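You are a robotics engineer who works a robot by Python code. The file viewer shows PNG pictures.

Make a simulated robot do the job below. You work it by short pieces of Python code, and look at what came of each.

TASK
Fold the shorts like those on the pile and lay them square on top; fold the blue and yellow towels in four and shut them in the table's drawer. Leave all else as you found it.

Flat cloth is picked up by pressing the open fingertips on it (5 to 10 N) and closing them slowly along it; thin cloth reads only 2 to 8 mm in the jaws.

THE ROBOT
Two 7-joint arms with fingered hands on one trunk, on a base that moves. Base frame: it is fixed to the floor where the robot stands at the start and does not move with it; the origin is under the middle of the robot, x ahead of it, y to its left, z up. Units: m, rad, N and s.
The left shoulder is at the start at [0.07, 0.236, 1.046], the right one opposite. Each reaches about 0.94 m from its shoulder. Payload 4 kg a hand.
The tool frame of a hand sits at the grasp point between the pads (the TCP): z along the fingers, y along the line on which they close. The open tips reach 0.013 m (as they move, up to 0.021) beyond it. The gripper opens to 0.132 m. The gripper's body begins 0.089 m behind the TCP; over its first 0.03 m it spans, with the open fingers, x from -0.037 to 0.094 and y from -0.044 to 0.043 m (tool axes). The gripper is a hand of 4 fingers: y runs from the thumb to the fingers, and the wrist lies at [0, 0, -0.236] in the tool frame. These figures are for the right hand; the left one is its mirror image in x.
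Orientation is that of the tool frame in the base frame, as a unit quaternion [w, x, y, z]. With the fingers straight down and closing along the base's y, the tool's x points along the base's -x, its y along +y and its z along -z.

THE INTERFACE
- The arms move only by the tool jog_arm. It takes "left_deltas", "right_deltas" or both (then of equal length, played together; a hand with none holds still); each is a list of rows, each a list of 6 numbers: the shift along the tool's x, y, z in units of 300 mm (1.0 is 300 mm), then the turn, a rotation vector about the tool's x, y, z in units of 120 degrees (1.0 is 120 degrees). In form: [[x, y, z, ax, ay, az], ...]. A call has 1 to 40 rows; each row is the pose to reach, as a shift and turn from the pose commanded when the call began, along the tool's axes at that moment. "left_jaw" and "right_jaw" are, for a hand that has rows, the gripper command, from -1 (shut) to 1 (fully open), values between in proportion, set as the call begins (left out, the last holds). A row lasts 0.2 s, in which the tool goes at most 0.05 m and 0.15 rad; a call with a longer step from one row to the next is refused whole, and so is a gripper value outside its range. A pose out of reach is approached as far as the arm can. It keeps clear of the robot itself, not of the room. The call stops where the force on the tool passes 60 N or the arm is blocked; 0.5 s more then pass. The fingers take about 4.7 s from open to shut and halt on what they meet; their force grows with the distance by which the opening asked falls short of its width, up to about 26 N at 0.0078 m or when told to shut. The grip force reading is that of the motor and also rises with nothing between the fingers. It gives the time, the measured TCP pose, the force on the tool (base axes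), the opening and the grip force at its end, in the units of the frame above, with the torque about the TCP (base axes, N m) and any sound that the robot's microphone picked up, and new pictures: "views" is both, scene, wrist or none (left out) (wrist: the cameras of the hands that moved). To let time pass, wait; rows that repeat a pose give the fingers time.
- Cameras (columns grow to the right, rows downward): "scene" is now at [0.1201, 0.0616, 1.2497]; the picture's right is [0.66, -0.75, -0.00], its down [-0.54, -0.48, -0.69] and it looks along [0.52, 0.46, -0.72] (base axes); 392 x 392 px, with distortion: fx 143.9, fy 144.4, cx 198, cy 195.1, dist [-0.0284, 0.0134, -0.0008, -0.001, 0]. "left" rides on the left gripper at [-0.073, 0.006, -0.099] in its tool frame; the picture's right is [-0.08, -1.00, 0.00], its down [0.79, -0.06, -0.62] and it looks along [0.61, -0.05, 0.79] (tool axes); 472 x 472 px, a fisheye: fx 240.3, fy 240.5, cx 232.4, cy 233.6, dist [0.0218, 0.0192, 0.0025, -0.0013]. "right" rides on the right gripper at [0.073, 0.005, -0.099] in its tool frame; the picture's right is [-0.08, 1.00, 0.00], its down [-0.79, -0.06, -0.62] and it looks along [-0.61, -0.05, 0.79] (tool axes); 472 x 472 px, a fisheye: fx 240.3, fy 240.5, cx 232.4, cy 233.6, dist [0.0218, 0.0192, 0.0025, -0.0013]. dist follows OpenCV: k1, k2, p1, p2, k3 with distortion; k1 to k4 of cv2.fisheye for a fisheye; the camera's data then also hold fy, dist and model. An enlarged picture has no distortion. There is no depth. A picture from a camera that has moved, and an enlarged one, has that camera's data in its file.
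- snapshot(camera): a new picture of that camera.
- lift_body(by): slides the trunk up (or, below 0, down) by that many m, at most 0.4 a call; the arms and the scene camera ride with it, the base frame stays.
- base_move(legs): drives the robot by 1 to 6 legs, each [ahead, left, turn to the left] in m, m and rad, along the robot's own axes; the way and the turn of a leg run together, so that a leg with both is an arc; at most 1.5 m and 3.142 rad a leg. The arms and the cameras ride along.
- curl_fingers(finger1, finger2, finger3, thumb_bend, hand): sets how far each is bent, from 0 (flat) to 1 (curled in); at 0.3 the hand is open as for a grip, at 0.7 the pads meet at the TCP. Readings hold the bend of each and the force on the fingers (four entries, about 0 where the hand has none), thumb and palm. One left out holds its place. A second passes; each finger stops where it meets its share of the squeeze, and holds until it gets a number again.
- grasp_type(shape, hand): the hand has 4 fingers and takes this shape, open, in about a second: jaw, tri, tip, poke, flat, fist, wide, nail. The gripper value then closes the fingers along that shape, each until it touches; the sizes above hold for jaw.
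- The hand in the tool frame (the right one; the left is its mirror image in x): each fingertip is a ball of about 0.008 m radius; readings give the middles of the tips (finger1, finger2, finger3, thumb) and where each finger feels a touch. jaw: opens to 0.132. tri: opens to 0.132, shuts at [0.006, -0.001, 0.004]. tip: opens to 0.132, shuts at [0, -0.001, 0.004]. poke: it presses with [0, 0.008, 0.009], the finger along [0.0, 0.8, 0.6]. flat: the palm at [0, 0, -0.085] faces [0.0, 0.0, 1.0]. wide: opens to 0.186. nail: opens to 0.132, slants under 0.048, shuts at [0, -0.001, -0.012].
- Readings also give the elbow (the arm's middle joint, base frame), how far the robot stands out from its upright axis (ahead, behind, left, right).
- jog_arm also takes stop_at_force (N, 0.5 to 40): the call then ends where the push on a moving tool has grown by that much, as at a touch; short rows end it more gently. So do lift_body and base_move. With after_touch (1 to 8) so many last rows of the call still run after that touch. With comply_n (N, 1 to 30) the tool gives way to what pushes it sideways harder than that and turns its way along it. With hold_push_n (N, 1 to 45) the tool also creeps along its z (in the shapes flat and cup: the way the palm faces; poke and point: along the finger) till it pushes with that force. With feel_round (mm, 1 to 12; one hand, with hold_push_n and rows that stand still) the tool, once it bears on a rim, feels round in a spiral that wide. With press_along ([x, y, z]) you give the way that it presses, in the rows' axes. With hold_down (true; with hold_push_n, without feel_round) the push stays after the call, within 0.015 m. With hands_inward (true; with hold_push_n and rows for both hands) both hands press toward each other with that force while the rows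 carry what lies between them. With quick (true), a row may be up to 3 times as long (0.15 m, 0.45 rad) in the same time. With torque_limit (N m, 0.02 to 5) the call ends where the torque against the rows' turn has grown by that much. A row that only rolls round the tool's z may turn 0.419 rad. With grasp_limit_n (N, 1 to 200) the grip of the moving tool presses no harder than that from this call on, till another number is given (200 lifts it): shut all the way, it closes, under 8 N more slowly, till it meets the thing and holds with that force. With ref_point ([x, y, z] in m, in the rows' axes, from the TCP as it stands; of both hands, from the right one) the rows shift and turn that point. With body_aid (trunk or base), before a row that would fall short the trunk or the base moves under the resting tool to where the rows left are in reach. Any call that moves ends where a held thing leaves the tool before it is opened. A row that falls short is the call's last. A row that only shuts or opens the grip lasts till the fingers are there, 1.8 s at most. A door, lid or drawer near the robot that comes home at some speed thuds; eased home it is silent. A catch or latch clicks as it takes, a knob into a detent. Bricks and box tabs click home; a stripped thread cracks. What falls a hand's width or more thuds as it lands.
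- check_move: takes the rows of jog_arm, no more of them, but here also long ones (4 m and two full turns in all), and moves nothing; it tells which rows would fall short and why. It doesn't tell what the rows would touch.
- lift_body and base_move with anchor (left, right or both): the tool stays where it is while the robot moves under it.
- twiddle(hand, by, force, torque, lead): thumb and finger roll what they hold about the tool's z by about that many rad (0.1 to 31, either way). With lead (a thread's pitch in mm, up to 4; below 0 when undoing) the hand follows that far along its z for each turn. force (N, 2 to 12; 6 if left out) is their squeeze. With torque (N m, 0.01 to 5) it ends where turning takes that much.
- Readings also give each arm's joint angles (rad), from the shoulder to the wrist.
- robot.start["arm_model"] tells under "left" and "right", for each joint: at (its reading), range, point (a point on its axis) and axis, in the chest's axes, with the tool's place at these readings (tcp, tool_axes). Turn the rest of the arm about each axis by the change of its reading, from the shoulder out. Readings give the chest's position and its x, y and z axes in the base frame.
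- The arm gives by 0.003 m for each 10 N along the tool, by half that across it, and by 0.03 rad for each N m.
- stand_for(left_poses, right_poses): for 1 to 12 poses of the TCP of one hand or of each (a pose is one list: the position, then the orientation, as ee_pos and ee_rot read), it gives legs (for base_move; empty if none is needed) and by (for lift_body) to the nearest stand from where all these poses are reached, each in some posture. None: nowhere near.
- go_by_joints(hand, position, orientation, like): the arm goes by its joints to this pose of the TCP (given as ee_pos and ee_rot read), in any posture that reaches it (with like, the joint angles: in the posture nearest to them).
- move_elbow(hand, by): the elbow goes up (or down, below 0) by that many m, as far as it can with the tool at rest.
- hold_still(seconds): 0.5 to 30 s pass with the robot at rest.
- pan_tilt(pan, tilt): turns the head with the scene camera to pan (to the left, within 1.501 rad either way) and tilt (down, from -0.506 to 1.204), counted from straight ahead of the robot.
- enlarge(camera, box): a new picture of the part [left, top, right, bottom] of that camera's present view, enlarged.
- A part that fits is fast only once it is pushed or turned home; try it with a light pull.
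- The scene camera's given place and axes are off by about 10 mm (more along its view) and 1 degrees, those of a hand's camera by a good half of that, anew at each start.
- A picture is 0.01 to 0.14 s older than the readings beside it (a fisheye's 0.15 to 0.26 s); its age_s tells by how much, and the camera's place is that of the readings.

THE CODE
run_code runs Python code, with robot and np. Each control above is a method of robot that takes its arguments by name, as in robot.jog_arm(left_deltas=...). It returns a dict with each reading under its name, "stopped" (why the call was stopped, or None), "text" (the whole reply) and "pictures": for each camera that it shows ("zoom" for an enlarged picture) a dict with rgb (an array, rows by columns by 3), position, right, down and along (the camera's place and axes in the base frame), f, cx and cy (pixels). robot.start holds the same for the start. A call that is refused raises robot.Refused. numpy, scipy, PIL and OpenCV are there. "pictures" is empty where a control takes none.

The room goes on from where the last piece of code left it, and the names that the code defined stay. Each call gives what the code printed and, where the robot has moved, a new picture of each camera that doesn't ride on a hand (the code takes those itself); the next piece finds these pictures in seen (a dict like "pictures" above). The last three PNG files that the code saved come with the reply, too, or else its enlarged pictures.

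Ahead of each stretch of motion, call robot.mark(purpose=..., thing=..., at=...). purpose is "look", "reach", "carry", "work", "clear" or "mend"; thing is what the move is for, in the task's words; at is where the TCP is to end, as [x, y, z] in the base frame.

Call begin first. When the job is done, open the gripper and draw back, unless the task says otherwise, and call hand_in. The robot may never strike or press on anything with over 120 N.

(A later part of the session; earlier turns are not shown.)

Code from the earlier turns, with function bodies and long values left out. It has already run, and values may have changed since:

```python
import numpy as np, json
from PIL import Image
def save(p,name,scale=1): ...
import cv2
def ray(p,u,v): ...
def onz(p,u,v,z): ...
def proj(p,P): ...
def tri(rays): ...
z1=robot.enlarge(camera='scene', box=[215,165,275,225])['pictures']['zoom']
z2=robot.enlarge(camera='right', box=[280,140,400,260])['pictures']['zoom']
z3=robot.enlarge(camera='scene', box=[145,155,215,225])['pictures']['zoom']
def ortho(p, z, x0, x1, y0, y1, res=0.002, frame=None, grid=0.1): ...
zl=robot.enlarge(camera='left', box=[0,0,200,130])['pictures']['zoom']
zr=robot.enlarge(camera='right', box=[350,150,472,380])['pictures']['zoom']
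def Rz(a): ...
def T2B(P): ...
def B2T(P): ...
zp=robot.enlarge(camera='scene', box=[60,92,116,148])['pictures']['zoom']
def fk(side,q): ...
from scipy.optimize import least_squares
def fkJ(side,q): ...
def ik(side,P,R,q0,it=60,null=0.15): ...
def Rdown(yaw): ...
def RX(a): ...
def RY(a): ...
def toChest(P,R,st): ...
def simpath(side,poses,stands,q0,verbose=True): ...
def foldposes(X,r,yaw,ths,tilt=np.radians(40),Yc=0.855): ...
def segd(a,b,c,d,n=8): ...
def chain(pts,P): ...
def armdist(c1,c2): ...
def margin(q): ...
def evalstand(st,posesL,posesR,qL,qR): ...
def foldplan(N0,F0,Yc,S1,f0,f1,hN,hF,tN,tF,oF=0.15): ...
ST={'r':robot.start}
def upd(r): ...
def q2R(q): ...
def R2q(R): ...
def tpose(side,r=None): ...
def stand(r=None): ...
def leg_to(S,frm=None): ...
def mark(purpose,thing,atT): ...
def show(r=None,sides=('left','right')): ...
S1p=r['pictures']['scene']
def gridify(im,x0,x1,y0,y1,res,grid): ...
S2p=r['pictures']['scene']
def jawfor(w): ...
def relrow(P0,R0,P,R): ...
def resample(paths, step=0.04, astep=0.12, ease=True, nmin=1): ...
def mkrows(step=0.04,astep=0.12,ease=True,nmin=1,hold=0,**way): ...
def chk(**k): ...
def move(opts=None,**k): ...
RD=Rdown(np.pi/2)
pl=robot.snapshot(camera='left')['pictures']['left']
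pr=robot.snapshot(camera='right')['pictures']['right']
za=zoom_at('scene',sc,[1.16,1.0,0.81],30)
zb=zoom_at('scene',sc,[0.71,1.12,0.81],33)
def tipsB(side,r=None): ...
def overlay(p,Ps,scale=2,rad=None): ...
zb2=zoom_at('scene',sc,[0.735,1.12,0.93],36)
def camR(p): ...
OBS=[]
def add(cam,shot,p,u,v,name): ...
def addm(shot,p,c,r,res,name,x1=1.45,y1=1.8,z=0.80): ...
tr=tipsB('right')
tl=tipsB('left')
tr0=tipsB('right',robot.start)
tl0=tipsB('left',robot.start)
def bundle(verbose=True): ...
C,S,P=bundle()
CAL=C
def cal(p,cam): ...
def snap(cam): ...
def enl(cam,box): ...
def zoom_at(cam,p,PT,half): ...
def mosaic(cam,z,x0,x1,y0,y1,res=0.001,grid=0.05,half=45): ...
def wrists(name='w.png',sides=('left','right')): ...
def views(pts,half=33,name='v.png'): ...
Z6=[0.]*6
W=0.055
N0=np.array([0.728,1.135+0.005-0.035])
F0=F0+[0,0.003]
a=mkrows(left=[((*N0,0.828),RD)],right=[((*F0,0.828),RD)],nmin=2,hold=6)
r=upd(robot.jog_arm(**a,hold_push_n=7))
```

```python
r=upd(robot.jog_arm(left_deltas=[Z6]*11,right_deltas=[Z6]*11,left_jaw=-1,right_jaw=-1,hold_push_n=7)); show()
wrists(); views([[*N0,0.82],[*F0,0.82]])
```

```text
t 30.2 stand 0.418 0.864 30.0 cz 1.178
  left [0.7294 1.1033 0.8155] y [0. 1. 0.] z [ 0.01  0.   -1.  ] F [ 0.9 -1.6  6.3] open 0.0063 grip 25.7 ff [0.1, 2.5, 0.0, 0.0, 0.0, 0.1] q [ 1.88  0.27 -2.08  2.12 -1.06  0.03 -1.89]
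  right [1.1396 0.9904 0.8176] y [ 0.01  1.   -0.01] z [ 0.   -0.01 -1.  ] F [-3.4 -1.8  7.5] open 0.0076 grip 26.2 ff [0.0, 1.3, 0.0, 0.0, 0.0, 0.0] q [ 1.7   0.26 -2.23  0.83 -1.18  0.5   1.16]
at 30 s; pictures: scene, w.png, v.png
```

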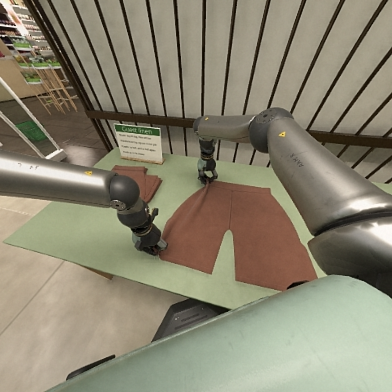

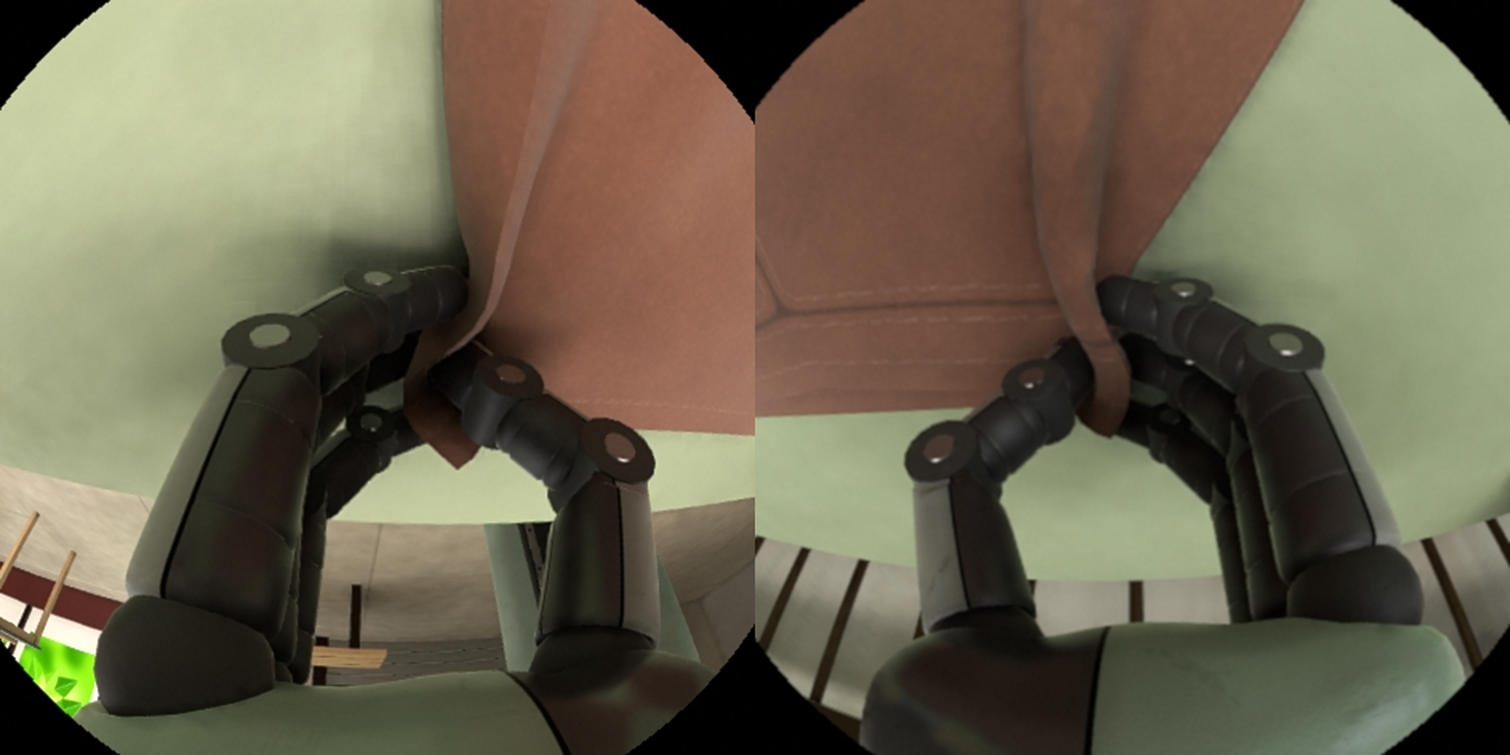

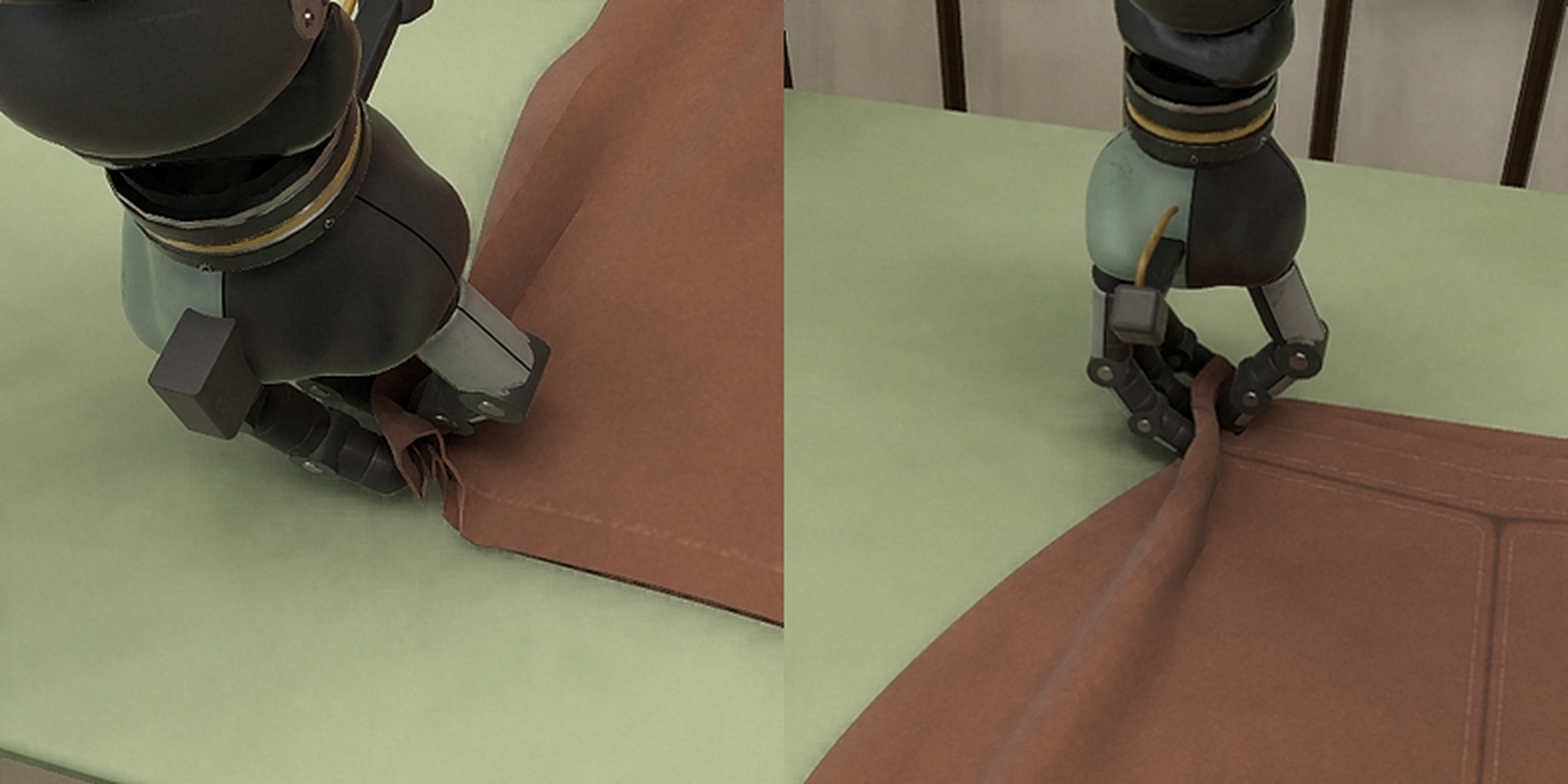

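```python
Image.fromarray(mosaic('scene',0.807,0.6,1.3,0.4,1.3,res=0.0009,grid=0.05)).save('a.png')
```

```text
at 30 s; pictures: a.png
```

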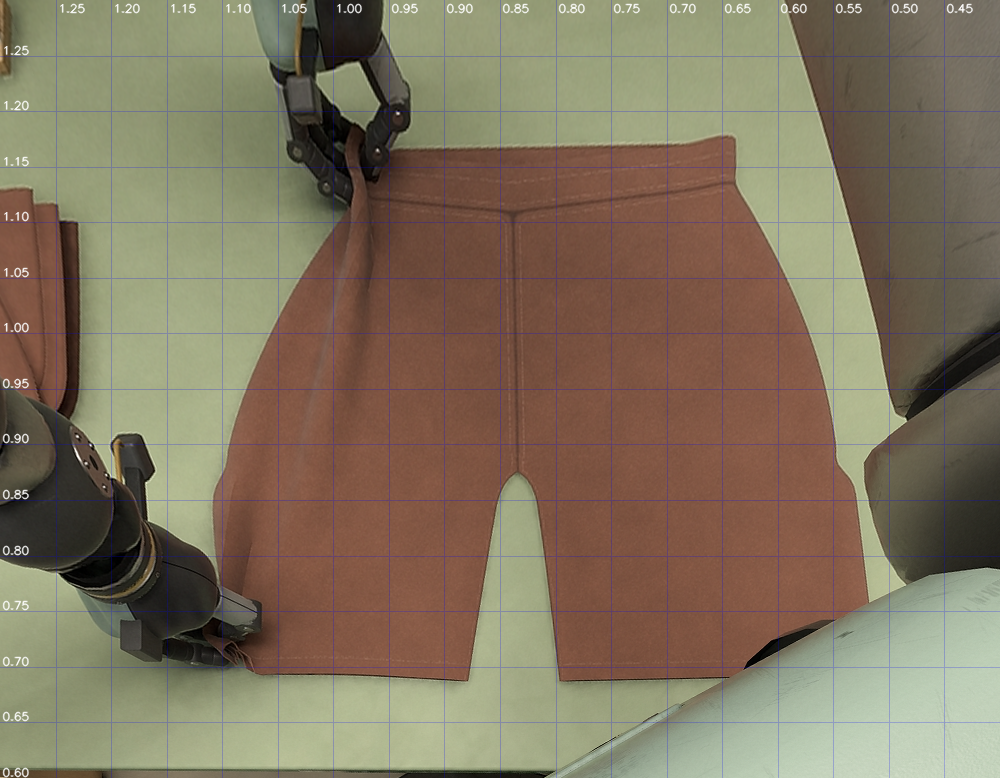

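```python
S1=stand(); Ln,_=tpose('left'); Rf,_=tpose('right')
L1=(np.array([0.716,1.03,0.965]),Rz(np.radians(3))@RX(np.radians(4))@RD)
R1=(np.array([1.128,0.945,0.905]),Rz(np.radians(3))@RY(-0.1)@RX(np.radians(15))@RD)
Lend=(np.array([0.729,0.582,0.828]),RX(np.radians(12))@Rdown(np.pi/2+0.15))
Rend=(np.array([1.143,0.70,0.828]),RY(-0.08)@RX(np.radians(30))@Rdown(np.pi/2+0.1))
def ride(pose,Sa,Sb):
    Pc,Rc=toChest(*pose,Sa); M=Rz(Sb[2]); return M@Pc+[Sb[0],Sb[1],Sb[3]],M@Rc
qLn=np.array(ST['r']['left_joint angles']);qRn=np.array(ST['r']['right_joint angles'])
print(evalstand(S1,[L1],[R1],qLn,qRn))
for S2 in [(0.49,0.40,50),(0.495,0.385,51),(0.50,0.37,52),(0.49,0.39,52),(0.48,0.40,50)]:
    S2=(S2[0],S2[1],np.radians(S2[2]),S1[3])
    L2=ride(L1,S1,S2);R2=ride(R1,S1,S2)
    print(np.round(S2,3),L2[0].round(3),R2[0].round(3),np.round(evalstand(S2,[L2,Lend],[R2,Rend],qLn,qRn),3))
```

```text
(np.float64(1.4059824081336194e-16), np.float64(0.272611153378157), np.float64(0.33522334604800963))
[0.49  0.4   0.873 1.178] [0.713 0.658 0.965] [1.13  0.719 0.905] [0.    0.074 0.219]
[0.495 0.385 0.89  1.178] [0.714 0.647 0.965] [1.129 0.715 0.905] [0.    0.104 0.23 ]
[0.5   0.37  0.908 1.178] [0.714 0.636 0.965] [1.128 0.711 0.905] [0.    0.134 0.241]
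[0.49  0.39  0.908 1.178] [0.704 0.656 0.965] [1.118 0.731 0.905] [0.    0.075 0.221]
[0.48  0.4   0.873 1.178] [0.703 0.658 0.965] [1.12  0.719 0.905] [0.    0.067 0.22 ]
at 30 s; pictures: none, as the robot has not moved
```

```python
plc=cal(pl,'left'); s=stand()
def chestray(p,u,v,s):
    o,d=ray(p,u,v); o=B2T(o);d=B2T(d); M=Rz(s[2]).T; return M@(o-[s[0],s[1],0]),M@d
for nm,uv in dict(outerL=(462,400),outerLtop=(508,640),slotL=(488,402),slotLtop=(548,620),slotR=(558,405),carr=(512,655),carr2=(680,597),chestb=(740,620)).items():
    o,d=chestray(plc,uv[0]/1.6,uv[1]/1.6,s)
    print(nm,[ (o+d*(x-o[0])/d[0]).round(3).tolist() for x in (0.0,-0.05,-0.1,-0.15)])
zc=enl('left',[270,230,472,432]); save(zc,'a.png',2)
```

```text
outerL [[0.0, 0.094, 0.528], [-0.05, 0.099, 0.475], [-0.1, 0.105, 0.422], [-0.15, 0.11, 0.37]]
outerLtop [[0.0, 0.099, 0.931], [-0.05, 0.105, 0.921], [-0.1, 0.111, 0.911], [-0.15, 0.117, 0.901]]
slotL [[0.0, 0.051, 0.554], [-0.05, 0.052, 0.504], [-0.1, 0.053, 0.454], [-0.15, 0.054, 0.404]]
slotLtop [[0.0, 0.051, 0.919], [-0.05, 0.052, 0.908], [-0.1, 0.053, 0.897], [-0.15, 0.054, 0.885]]
slotR [[0.0, -0.054, 0.614], [-0.05, -0.064, 0.57], [-0.1, -0.074, 0.526], [-0.15, -0.085, 0.482]]
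carr [[0.0, 0.097, 0.949], [-0.05, 0.103, 0.941], [-0.1, 0.109, 0.933], [-0.15, 0.115, 0.925]]
carr2 [[0.0, -0.096, 0.942], [-0.05, -0.111, 0.933], [-0.1, -0.126, 0.925], [-0.15, -0.14, 0.916]]
chestb [[0.0, -0.148, 0.991], [-0.05, -0.168, 0.988], [-0.1, -0.188, 0.984], [-0.15, -0.209, 0.981]]
at 30 s; pictures: a.png
```

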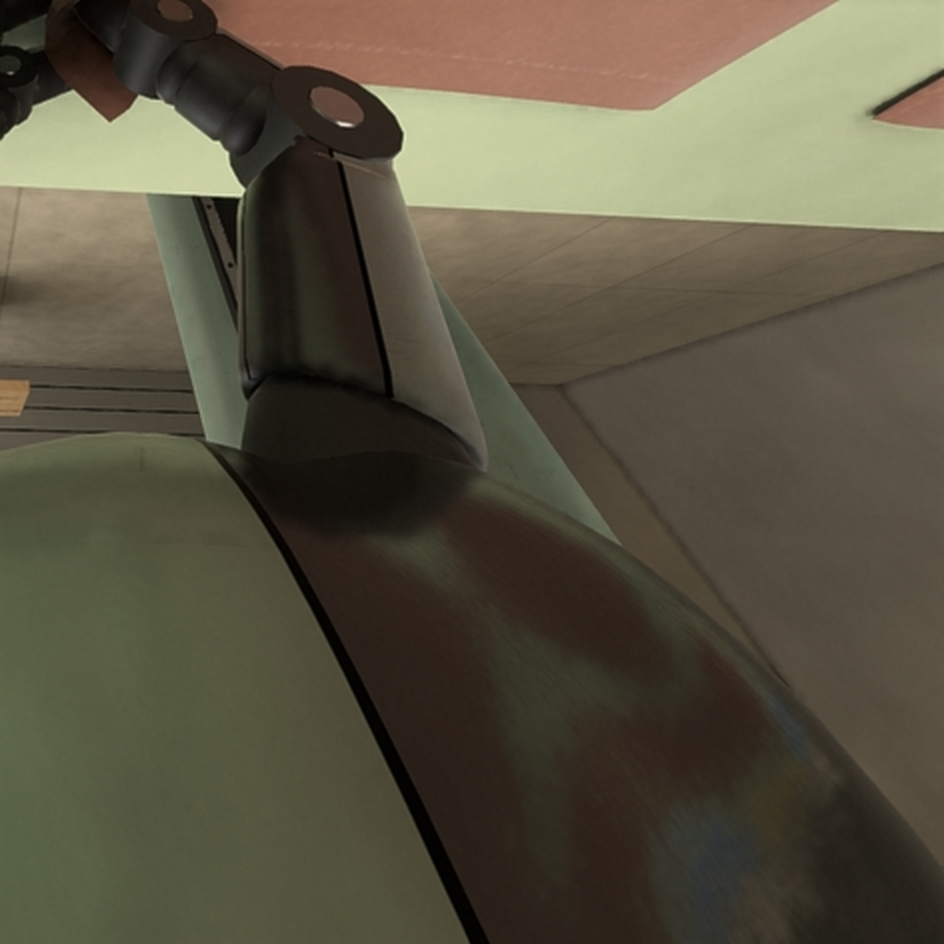

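```python
L1=(np.array([0.722,1.03,0.96]),Rz(np.radians(3))@RX(np.radians(4))@RD)
R1=(np.array([1.134,0.954,0.897]),Rz(np.radians(3))@RY(-0.1)@RX(np.radians(15))@RD)
S2=(0.486,0.388,np.radians(51),S1[3])
L2=ride(L1,S1,S2);R2=ride(R1,S1,S2)
print(L2[0].round(3),R2[0].round(3),np.round(evalstand(S2,[L2,Lend],[R2,Rend],qLn,qRn),3))
Lm=(np.array([0.727,1.088,0.87]),RX(np.radians(1.5))@RD); Rm=(np.array([1.138,0.983,0.85]),RY(-0.03)@RX(np.radians(5))@RD)
c=chk(left=[Lm,L1],right=[Rm,R1])
if 'every row' in c['text']:
    mark('work','shorts',L1[0])
    r=move(left=[Lm,L1],right=[Rm,R1],step=0.022); show()
    wrists(); views([[0.93,0.95,0.85]],half=90)
```

```text
[0.711 0.652 0.96 ] [1.122 0.728 0.897] [0.    0.089 0.227]
every row is in reach
left fingertips at the last pose, as now bent (base frame): [[0.363, 1.213, 0.956], [0.337, 1.213, 0.954], [0.321, 1.193, 0.958], [0.345, 1.196, 0.955]]
right fingertips at the last pose, as now bent (base frame): [[0.733, 1.266, 0.889], [0.753, 1.279, 0.889], [0.777, 1.279, 0.893], [0.761, 1.26, 0.887]]
t 32.8 stand 0.418 0.864 30.0 cz 1.178
  left [0.7219 1.0304 0.9571] y [-0.05  1.    0.07] z [-0.01  0.07 -1.  ] F [ 0.9 -0.3 -0.5] open 0.0044 grip 25.8 ff [0.1, 0.0, 0.0, 0.0, 0.1, 0.0] q [ 2.15  0.12 -1.78  2.17 -1.22  0.4  -1.58]
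  right [1.1354 0.9542 0.8933] y [-0.08  0.96  0.26] z [ 0.08  0.27 -0.96] F [-2.1  0.6 -0.4] open 0.0049 grip 26.1 ff [0.1, 0.1, 0.0, 0.0, 0.1, 0.0] q [ 1.86  0.72 -2.04  1.38 -1.06  0.29  1.17]
at 33 s; pictures: scene, w.png, v.png
```

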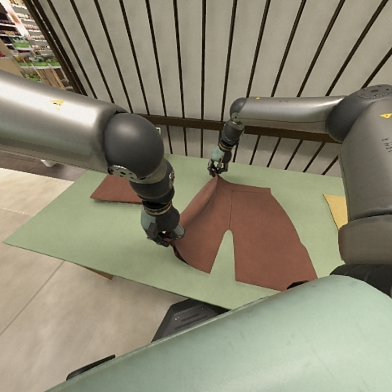

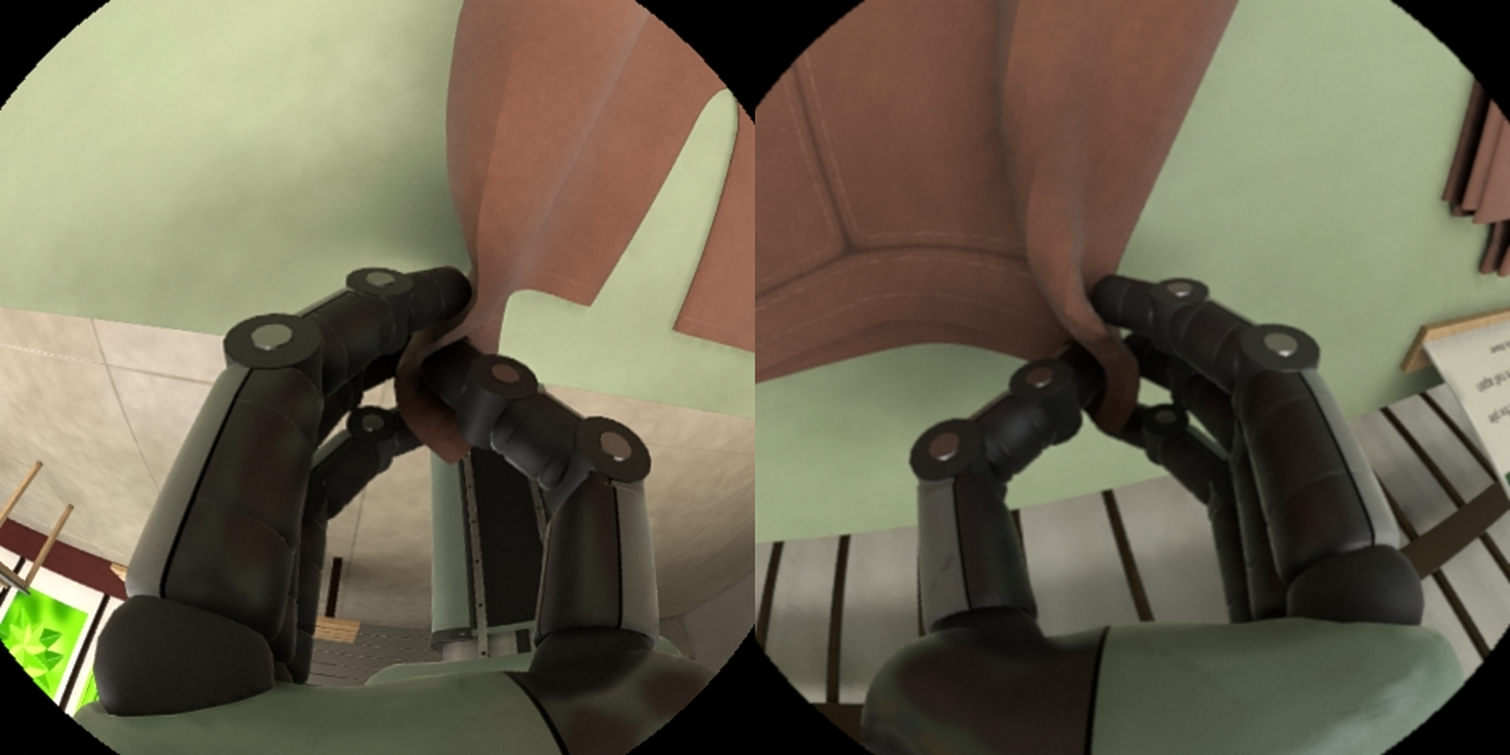

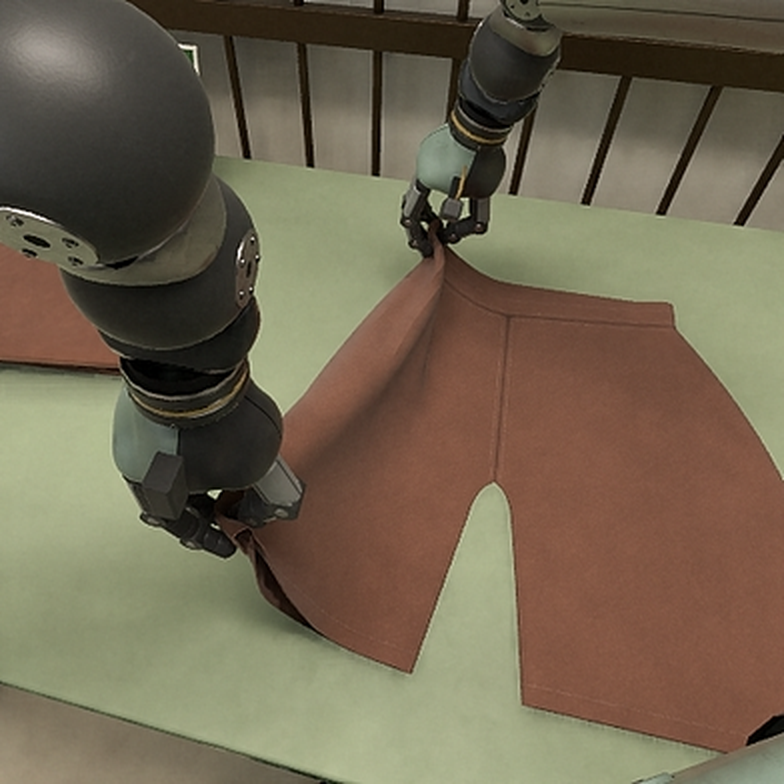

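```python
mark('work','shorts',L2[0])
lg=leg_to(S2);print(lg)
r=upd(robot.base_move(legs=[lg])); show()
wrists(); views([[0.93,0.72,0.85]],half=90)
chk(left=[Lend],right=[Rend])
```

```text
[-0.25870745068544815, -0.4080702663877355, 0.36571179340400806]
t 36.1 stand 0.488 0.383 50.7 cz 1.178
  left [0.7121 0.6525 0.9566] y [-0.4   0.91  0.07] z [-0.04  0.06 -1.  ] F [1.6 0.3 0. ] open 0.0042 grip 25.3 ff [0.0, 0.1, 0.0, 0.0, 0.1, 0.0] q [ 2.14  0.13 -1.78  2.17 -1.22  0.4  -1.58]
  right [1.126  0.727  0.8931] y [-0.41  0.87  0.26] z [-0.02  0.28 -0.96] F [-1.5 -0.3 -0.2] open 0.0044 grip 25.9 ff [0.0, 0.1, 0.0, 0.0, 0.0, 0.0] q [ 1.86  0.72 -2.04  1.38 -1.06  0.29  1.17]
every row is in reach
left fingertips at the last pose, as now bent (base frame): [[0.519, 0.793, 0.826], [0.493, 0.794, 0.823], [0.479, 0.769, 0.826], [0.501, 0.778, 0.824]]
right fingertips at the last pose, as now bent (base frame): [[0.825, 1.028, 0.822], [0.843, 1.045, 0.825], [0.869, 1.041, 0.827], [0.851, 1.027, 0.819]]
at 36 s; pictures: scene, w.png, v.png
```

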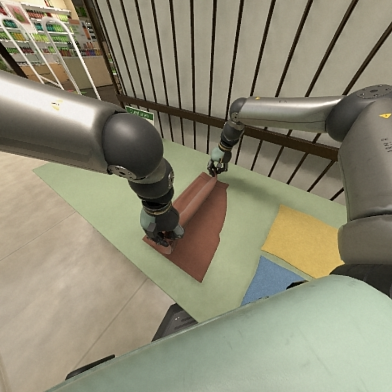

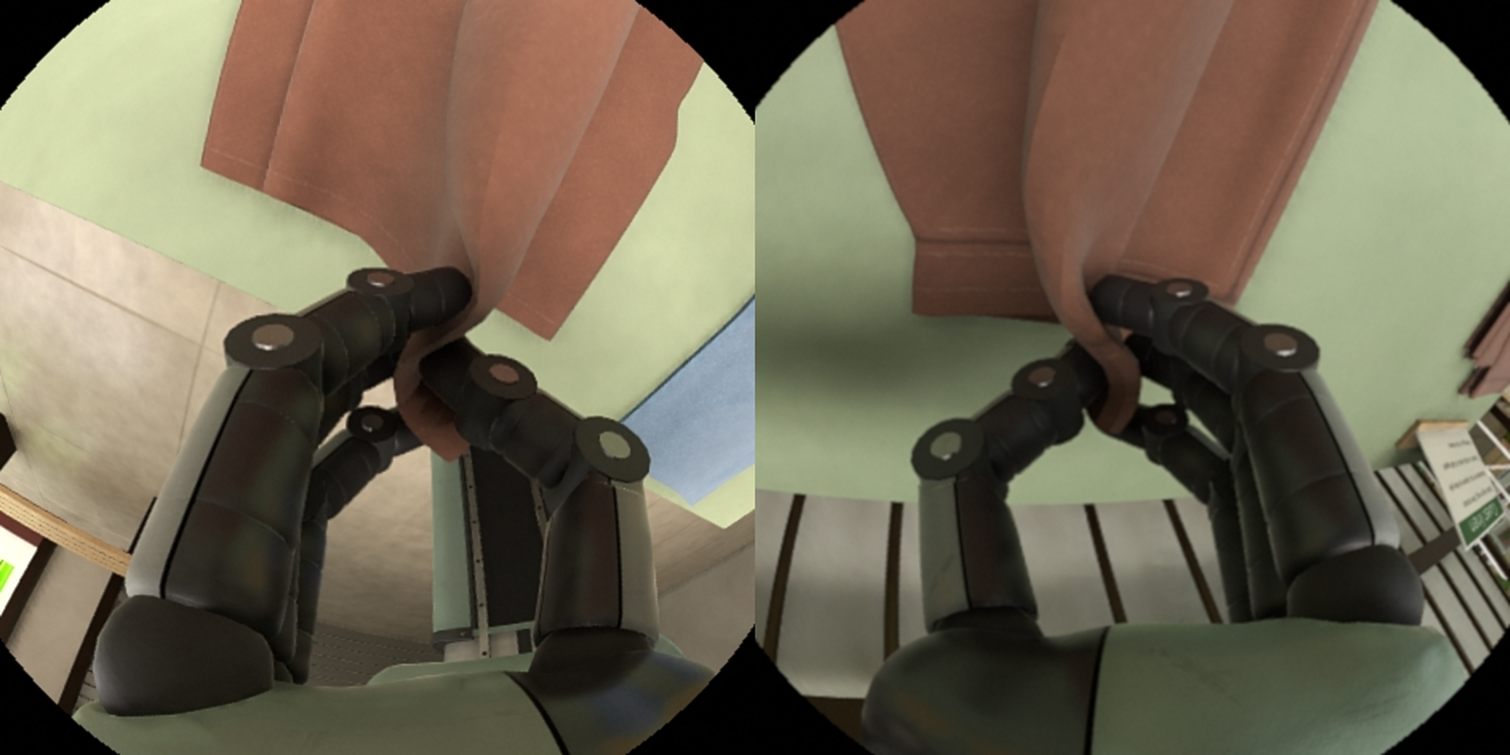

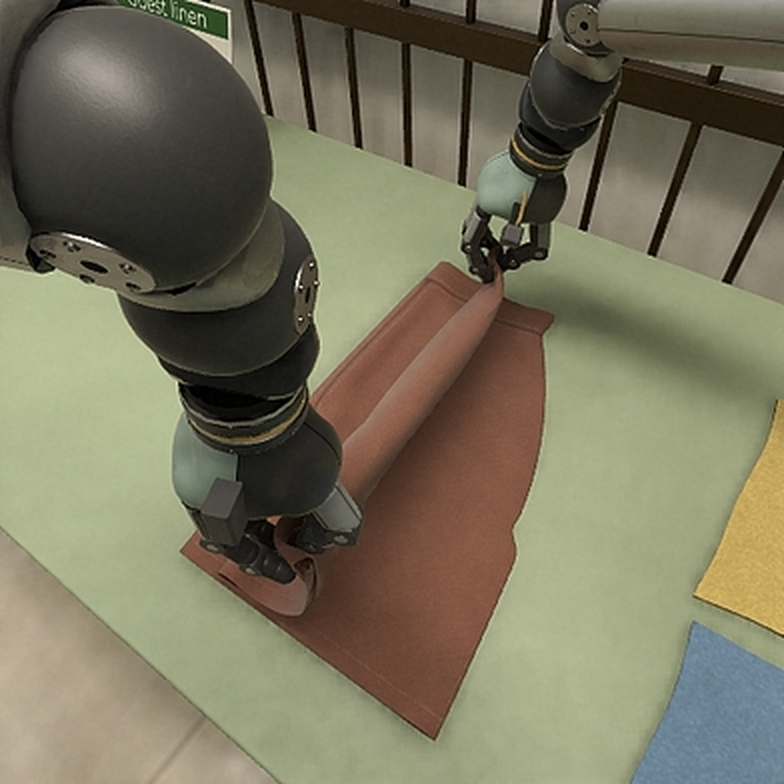

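```python
w=ST['w']
def wp(side,u,v,z=0.807): 
    if side=='right' and u>755: u-=755.2
    return B2T(onz(ST['w'][side],u/1.6,v/1.6,z)).round(3)
def vp(i,u,v,z=0.807): return B2T(onz(ST['v'][i],(u-784*i)/2,v/2,z)).round(3)
print('R inner hem',wp('left',202,165),'L inner hem',wp('left',265,190,0.81),wp('left',265,190,0.82),'R outer hem',wp('left',551,340),vp(0,436,740),'R inner',vp(0,180,551))
print('band R',wp('right',915,240,.812),'corner',wp('right',913,313,.812),'fold',wp('right',1245,275,.815),wp('right',1375,5,.812), vp(0,440,263,.815))
Image.fromarray(np.hstack([mosaic('left',0.807,0.6,1.25,0.45,0.95,res=0.001),mosaic('right',0.807,0.6,1.25,0.45,0.95,res=0.001),mosaic('scene',0.807,0.6,1.25,0.45,0.95,res=0.001)])).save('a.png')
```

```text
R inner hem [0.689 0.791 0.807] L inner hem [0.691 0.743 0.81 ] [0.695 0.74  0.82 ] R outer hem [0.695 0.51  0.807] [0.694 0.512 0.807] R inner [0.688 0.796 0.807]
band R [1.131 0.641 0.812] corner [1.171 0.643 0.812] fold [1.112 0.817 0.815] [0.938 0.818 0.812] [1.172 0.818 0.815]
at 36 s; pictures: a.png
```

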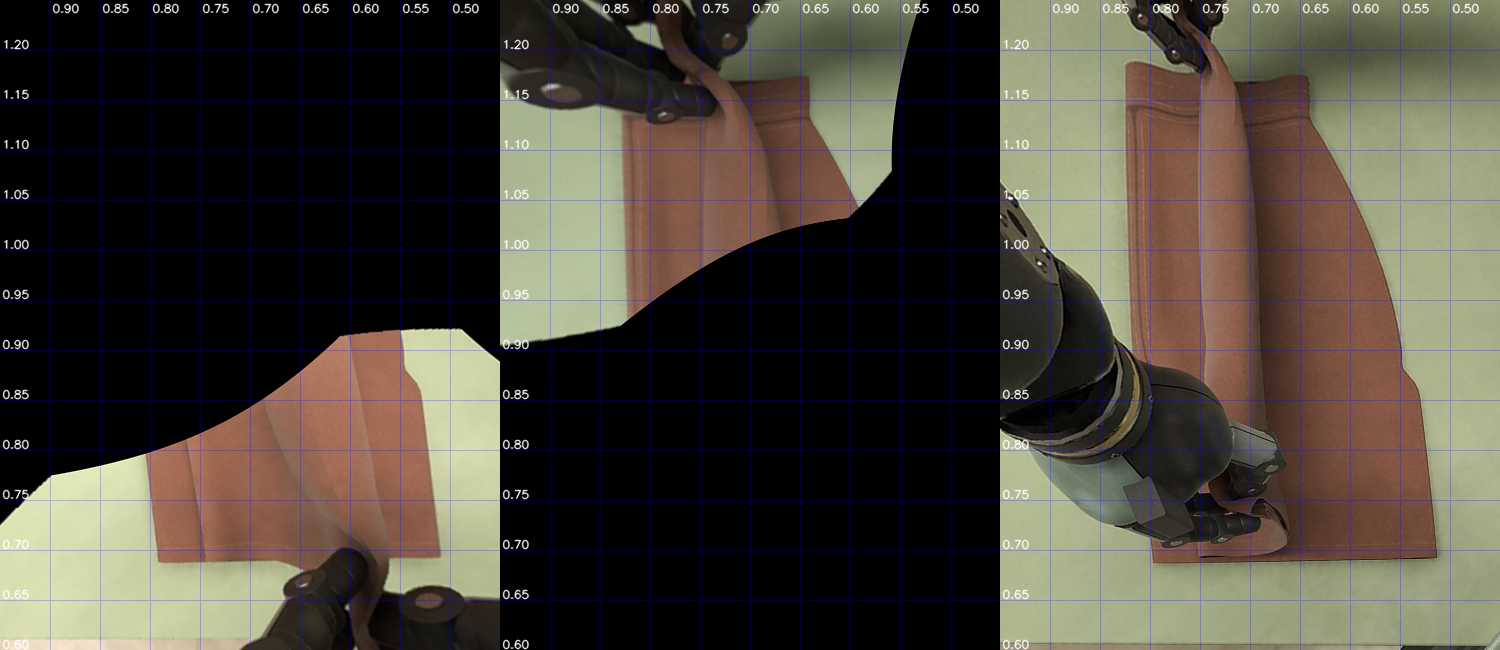

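```python
La=(np.array([0.720,0.70,1.005]),Rz(np.radians(15))@RX(np.radians(3))@RD); Ra=(np.array([1.132,0.757,0.92]),Rz(np.radians(15))@RY(-0.1)@RX(np.radians(15))@RD)
Lb=(np.array([0.727,0.788,1.032]),Rz(np.radians(8))@RX(np.radians(3))@RD); Rb=(np.array([1.139,0.803,0.937]),Rz(np.radians(8))@RY(-0.1)@RX(np.radians(15))@RD)
c=chk(left=[La,Lb],right=[Ra,Rb])
if 'every row' in c['text']:
    mark('mend','shorts',Lb[0])
    r=move(left=[La,Lb],right=[Ra,Rb],step=0.022); show()
    wrists(); views([[0.93,0.72,0.85]],half=90)
```

```text
every row is in reach
left fingertips at the last pose, as now bent (base frame): [[0.449, 0.986, 1.031], [0.423, 0.986, 1.027], [0.409, 0.963, 1.033], [0.431, 0.971, 1.031]]
right fingertips at the last pose, as now bent (base frame): [[0.788, 1.122, 0.933], [0.805, 1.14, 0.933], [0.832, 1.137, 0.937], [0.814, 1.121, 0.932]]
t 38.7 stand 0.488 0.383 50.7 cz 1.178
  left [0.7269 0.7878 1.0328] y [-0.14  0.99  0.05] z [-0.01  0.05 -1.  ] F [ 1.5 -0.3 -0.7] open 0.0042 grip 25.9 ff [0.0, 0.0, 0.0, 0.0, 0.1, 0.0] q [ 2.34  0.33 -1.98  1.94 -1.22  0.58 -2.32]
  right [1.1376 0.8028 0.9372] y [-0.16  0.95  0.26] z [ 0.05  0.27 -0.96] F [-2.  -0.3  0.4] open 0.0044 grip 26.1 ff [0.1, 0.0, 0.1, 0.0, 0.1, 0.0] q [ 1.86  0.47 -1.99  1.05 -1.16  0.33  1.39]
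at 39 s; pictures: scene, w.png, v.png
```

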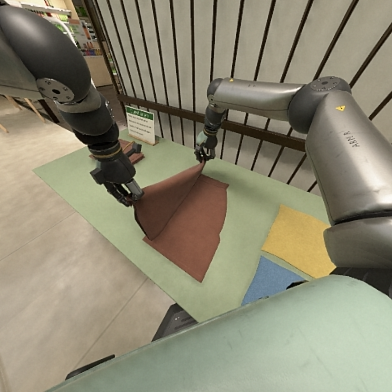

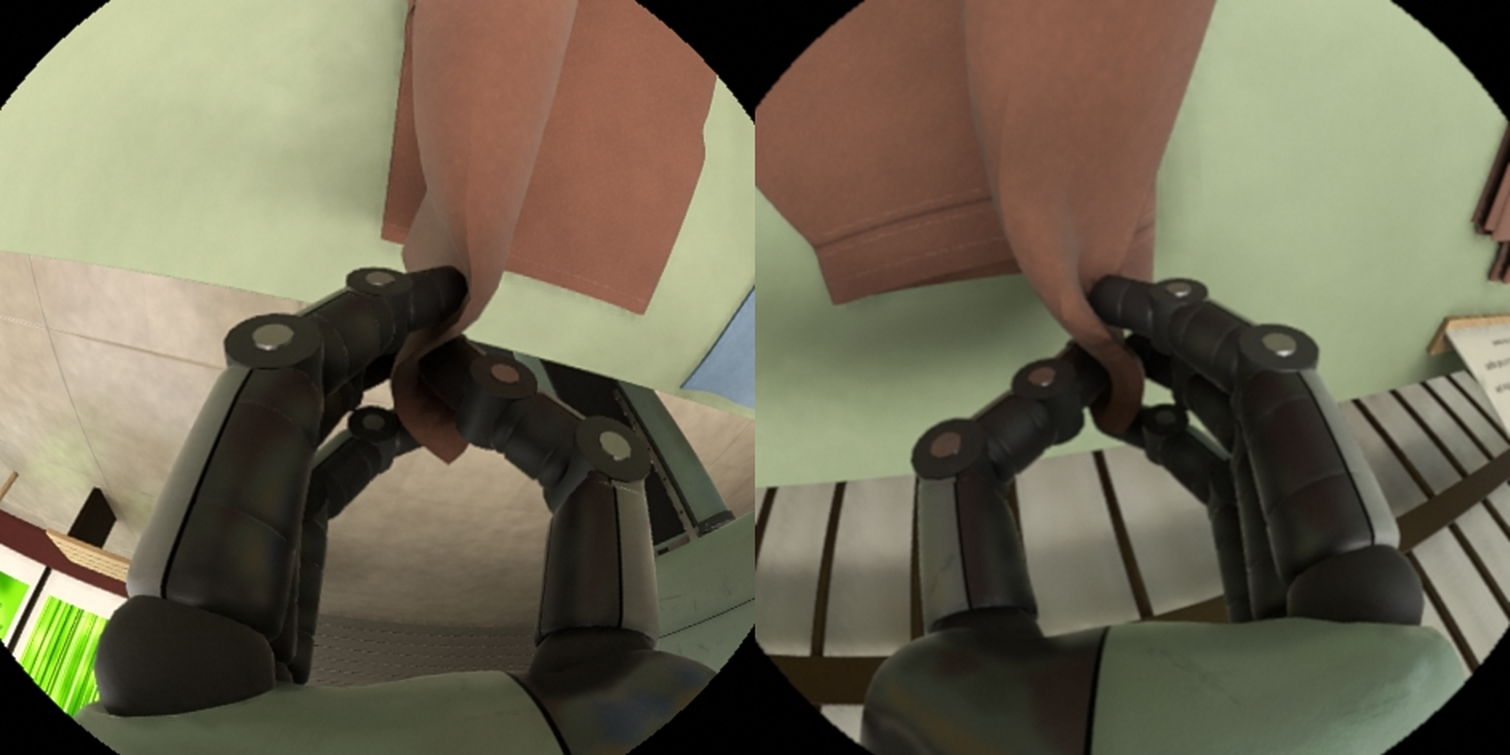

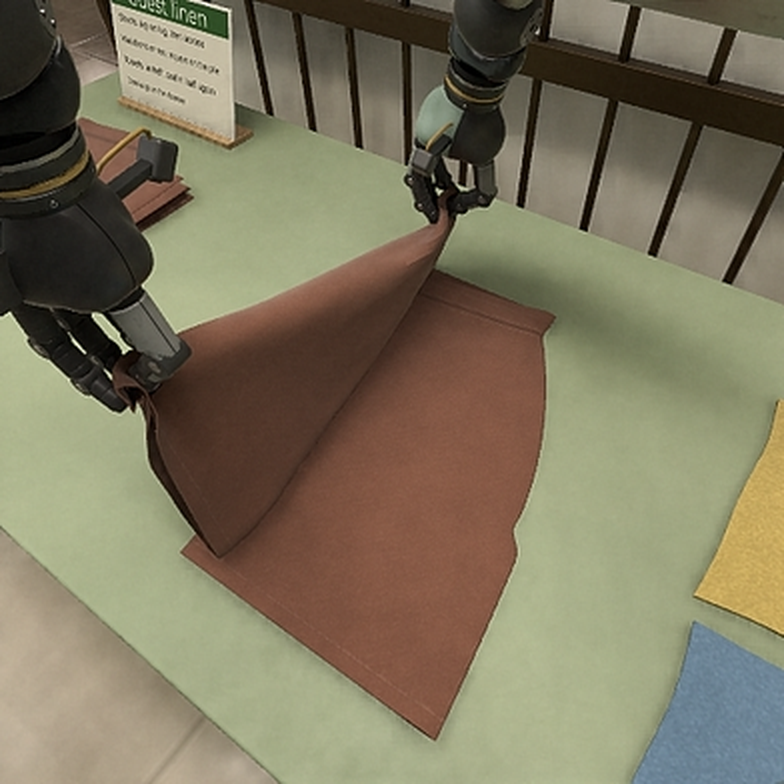

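```python
for z in (0.807,0.815,0.825,0.835): print(z,vp(0,220,557,z))
views([[0.70,0.78,0.83],[0.87,0.82,0.82]],half=25)
zz=enl('left',[200,90,330,220]); save(zz,'a.png',1.6)
```

```text
0.807 [0.705 0.761 0.807]
0.815 [0.703 0.757 0.815]
0.825 [0.701 0.751 0.825]
0.835 [0.7   0.746 0.835]
at 39 s; pictures: v.png, a.png
```

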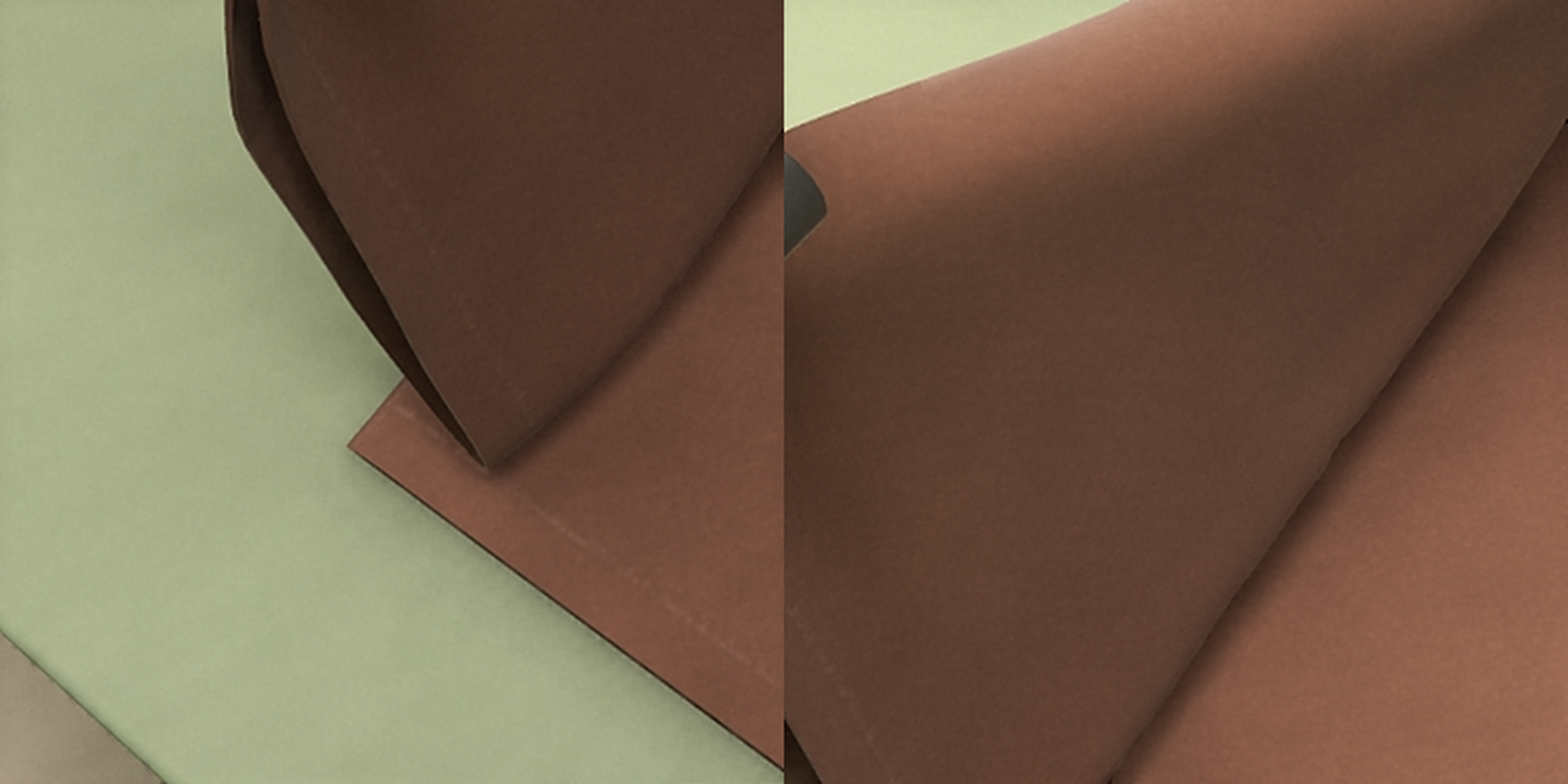

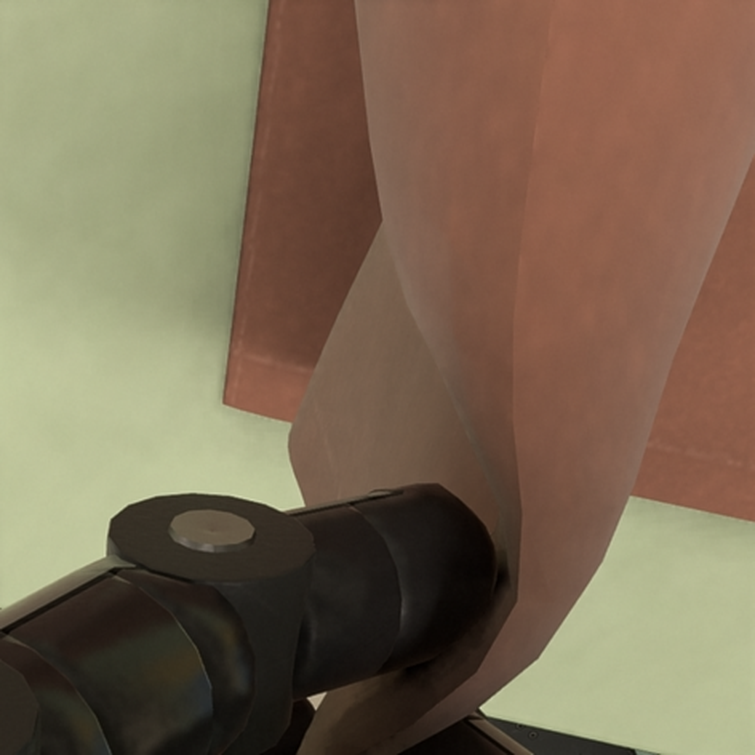

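```python
Lc=(np.array([0.720,0.832,1.038]),Rz(np.radians(3))@RX(np.radians(0))@RD); Rc=(np.array([1.134,0.83,0.94]),Rz(np.radians(3))@RY(-0.1)@RX(np.radians(12))@RD)
c=chk(left=[Lc],right=[Rc])
if 'every row' in c['text']:
    mark('mend','shorts',Lc[0])
    r=move(left=[Lc],right=[Rc],step=0.015); show()
    views([[0.70,0.78,0.83],[0.93,0.72,0.85]],half=45)
```

```text
every row is in reach
left fingertips at the last pose, as now bent (base frame): [[0.427, 1.024, 1.037], [0.402, 1.025, 1.032], [0.386, 1.004, 1.039], [0.408, 1.01, 1.037]]
right fingertips at the last pose, as now bent (base frame): [[0.775, 1.147, 0.935], [0.793, 1.164, 0.935], [0.819, 1.16, 0.941], [0.8, 1.146, 0.936]]
t 41.0 stand 0.488 0.383 50.7 cz 1.178
  left [0.7203 0.8321 1.0374] y [-0.05  1.    0.  ] z [ 0.01  0.   -1.  ] F [ 3.4 -0.2 -1.7] open 0.0042 grip 26.1 ff [0.1, 0.0, 0.0, 0.0, 0.0, 0.0] q [ 2.34  0.39 -2.06  1.86 -1.22  0.62 -2.57]
  right [1.1339 0.8309 0.9403] y [-0.07  0.98  0.21] z [ 0.09  0.21 -0.97] F [-4.1 -0.2  1. ] open 0.0044 grip 26.4 ff [0.0, 0.0, 0.1, 0.0, 0.1, 0.0] q [ 1.84  0.3  -2.03  0.83 -1.22  0.38  1.42]
at 41 s; pictures: scene, v.png
```

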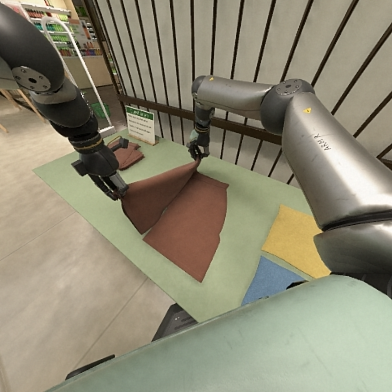

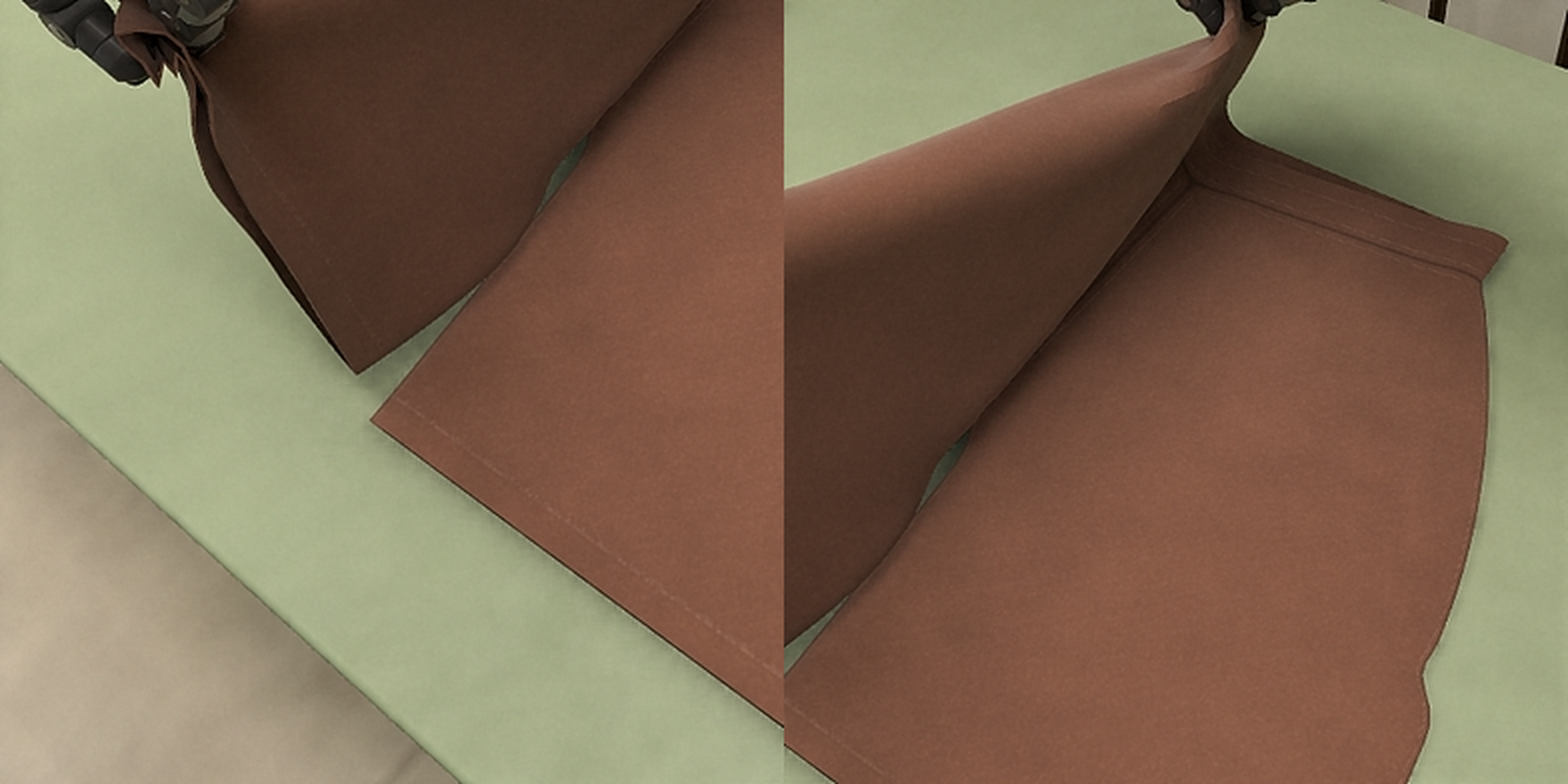

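```python
def Lp(y,h,tl,x=0.726): return (np.array([x,y,0.807+h]),Rz(np.radians(6))@RX(np.radians(tl))@RD)
def Rp(y,h,tl,x=1.138): return (np.array([x,y,0.807+h]),Rz(np.radians(5))@RY(-0.09)@RX(np.radians(tl))@RD)
wl=[Lp(0.817,0.214,1,0.723),Lp(0.772,0.193,3,0.724),Lp(0.715,0.145,6,0.725)]; wr=[Rp(0.818,0.123,13,1.136),Rp(0.788,0.102,17),Rp(0.758,0.075,21)]
c=chk(left=wl,right=wr)
if 'every row' in c['text']:
    mark('work','shorts',wl[-1][0])
    r=move(left=wl,right=wr,step=0.018); show()
    wrists(); views([[0.70,0.72,0.83],[0.98,0.72,0.85]],half=45)
```

```text
every row is in reach
left fingertips at the last pose, as now bent (base frame): [[0.469, 0.917, 0.951], [0.444, 0.917, 0.947], [0.43, 0.894, 0.952], [0.452, 0.901, 0.95]]
right fingertips at the last pose, as now bent (base frame): [[0.804, 1.08, 0.876], [0.821, 1.097, 0.878], [0.848, 1.094, 0.881], [0.829, 1.08, 0.876]]
t 46.1 stand 0.488 0.383 50.7 cz 1.178
  left [0.724  0.7144 0.9518] y [-0.1   0.99  0.11] z [-0.02  0.11 -0.99] F [ 0.9 -0.  -0.6] open 0.0042 grip 25.9 ff [0.1, 0.1, 0.0, 0.0, 0.1, 0.1] q [ 2.21  0.18 -1.94  2.1  -1.15  0.38 -2.04]
  right [1.1391 0.7571 0.8817] y [-0.12  0.93  0.35] z [ 0.06  0.36 -0.93] F [-1.5  0.1 -0.3] open 0.0044 grip 26.0 ff [0.0, 0.0, 0.0, 0.1, 0.0, 0.0] q [ 1.78  0.73 -1.95  1.37 -0.99  0.15  1.48]
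at 46 s; pictures: scene, w.png, v.png
```

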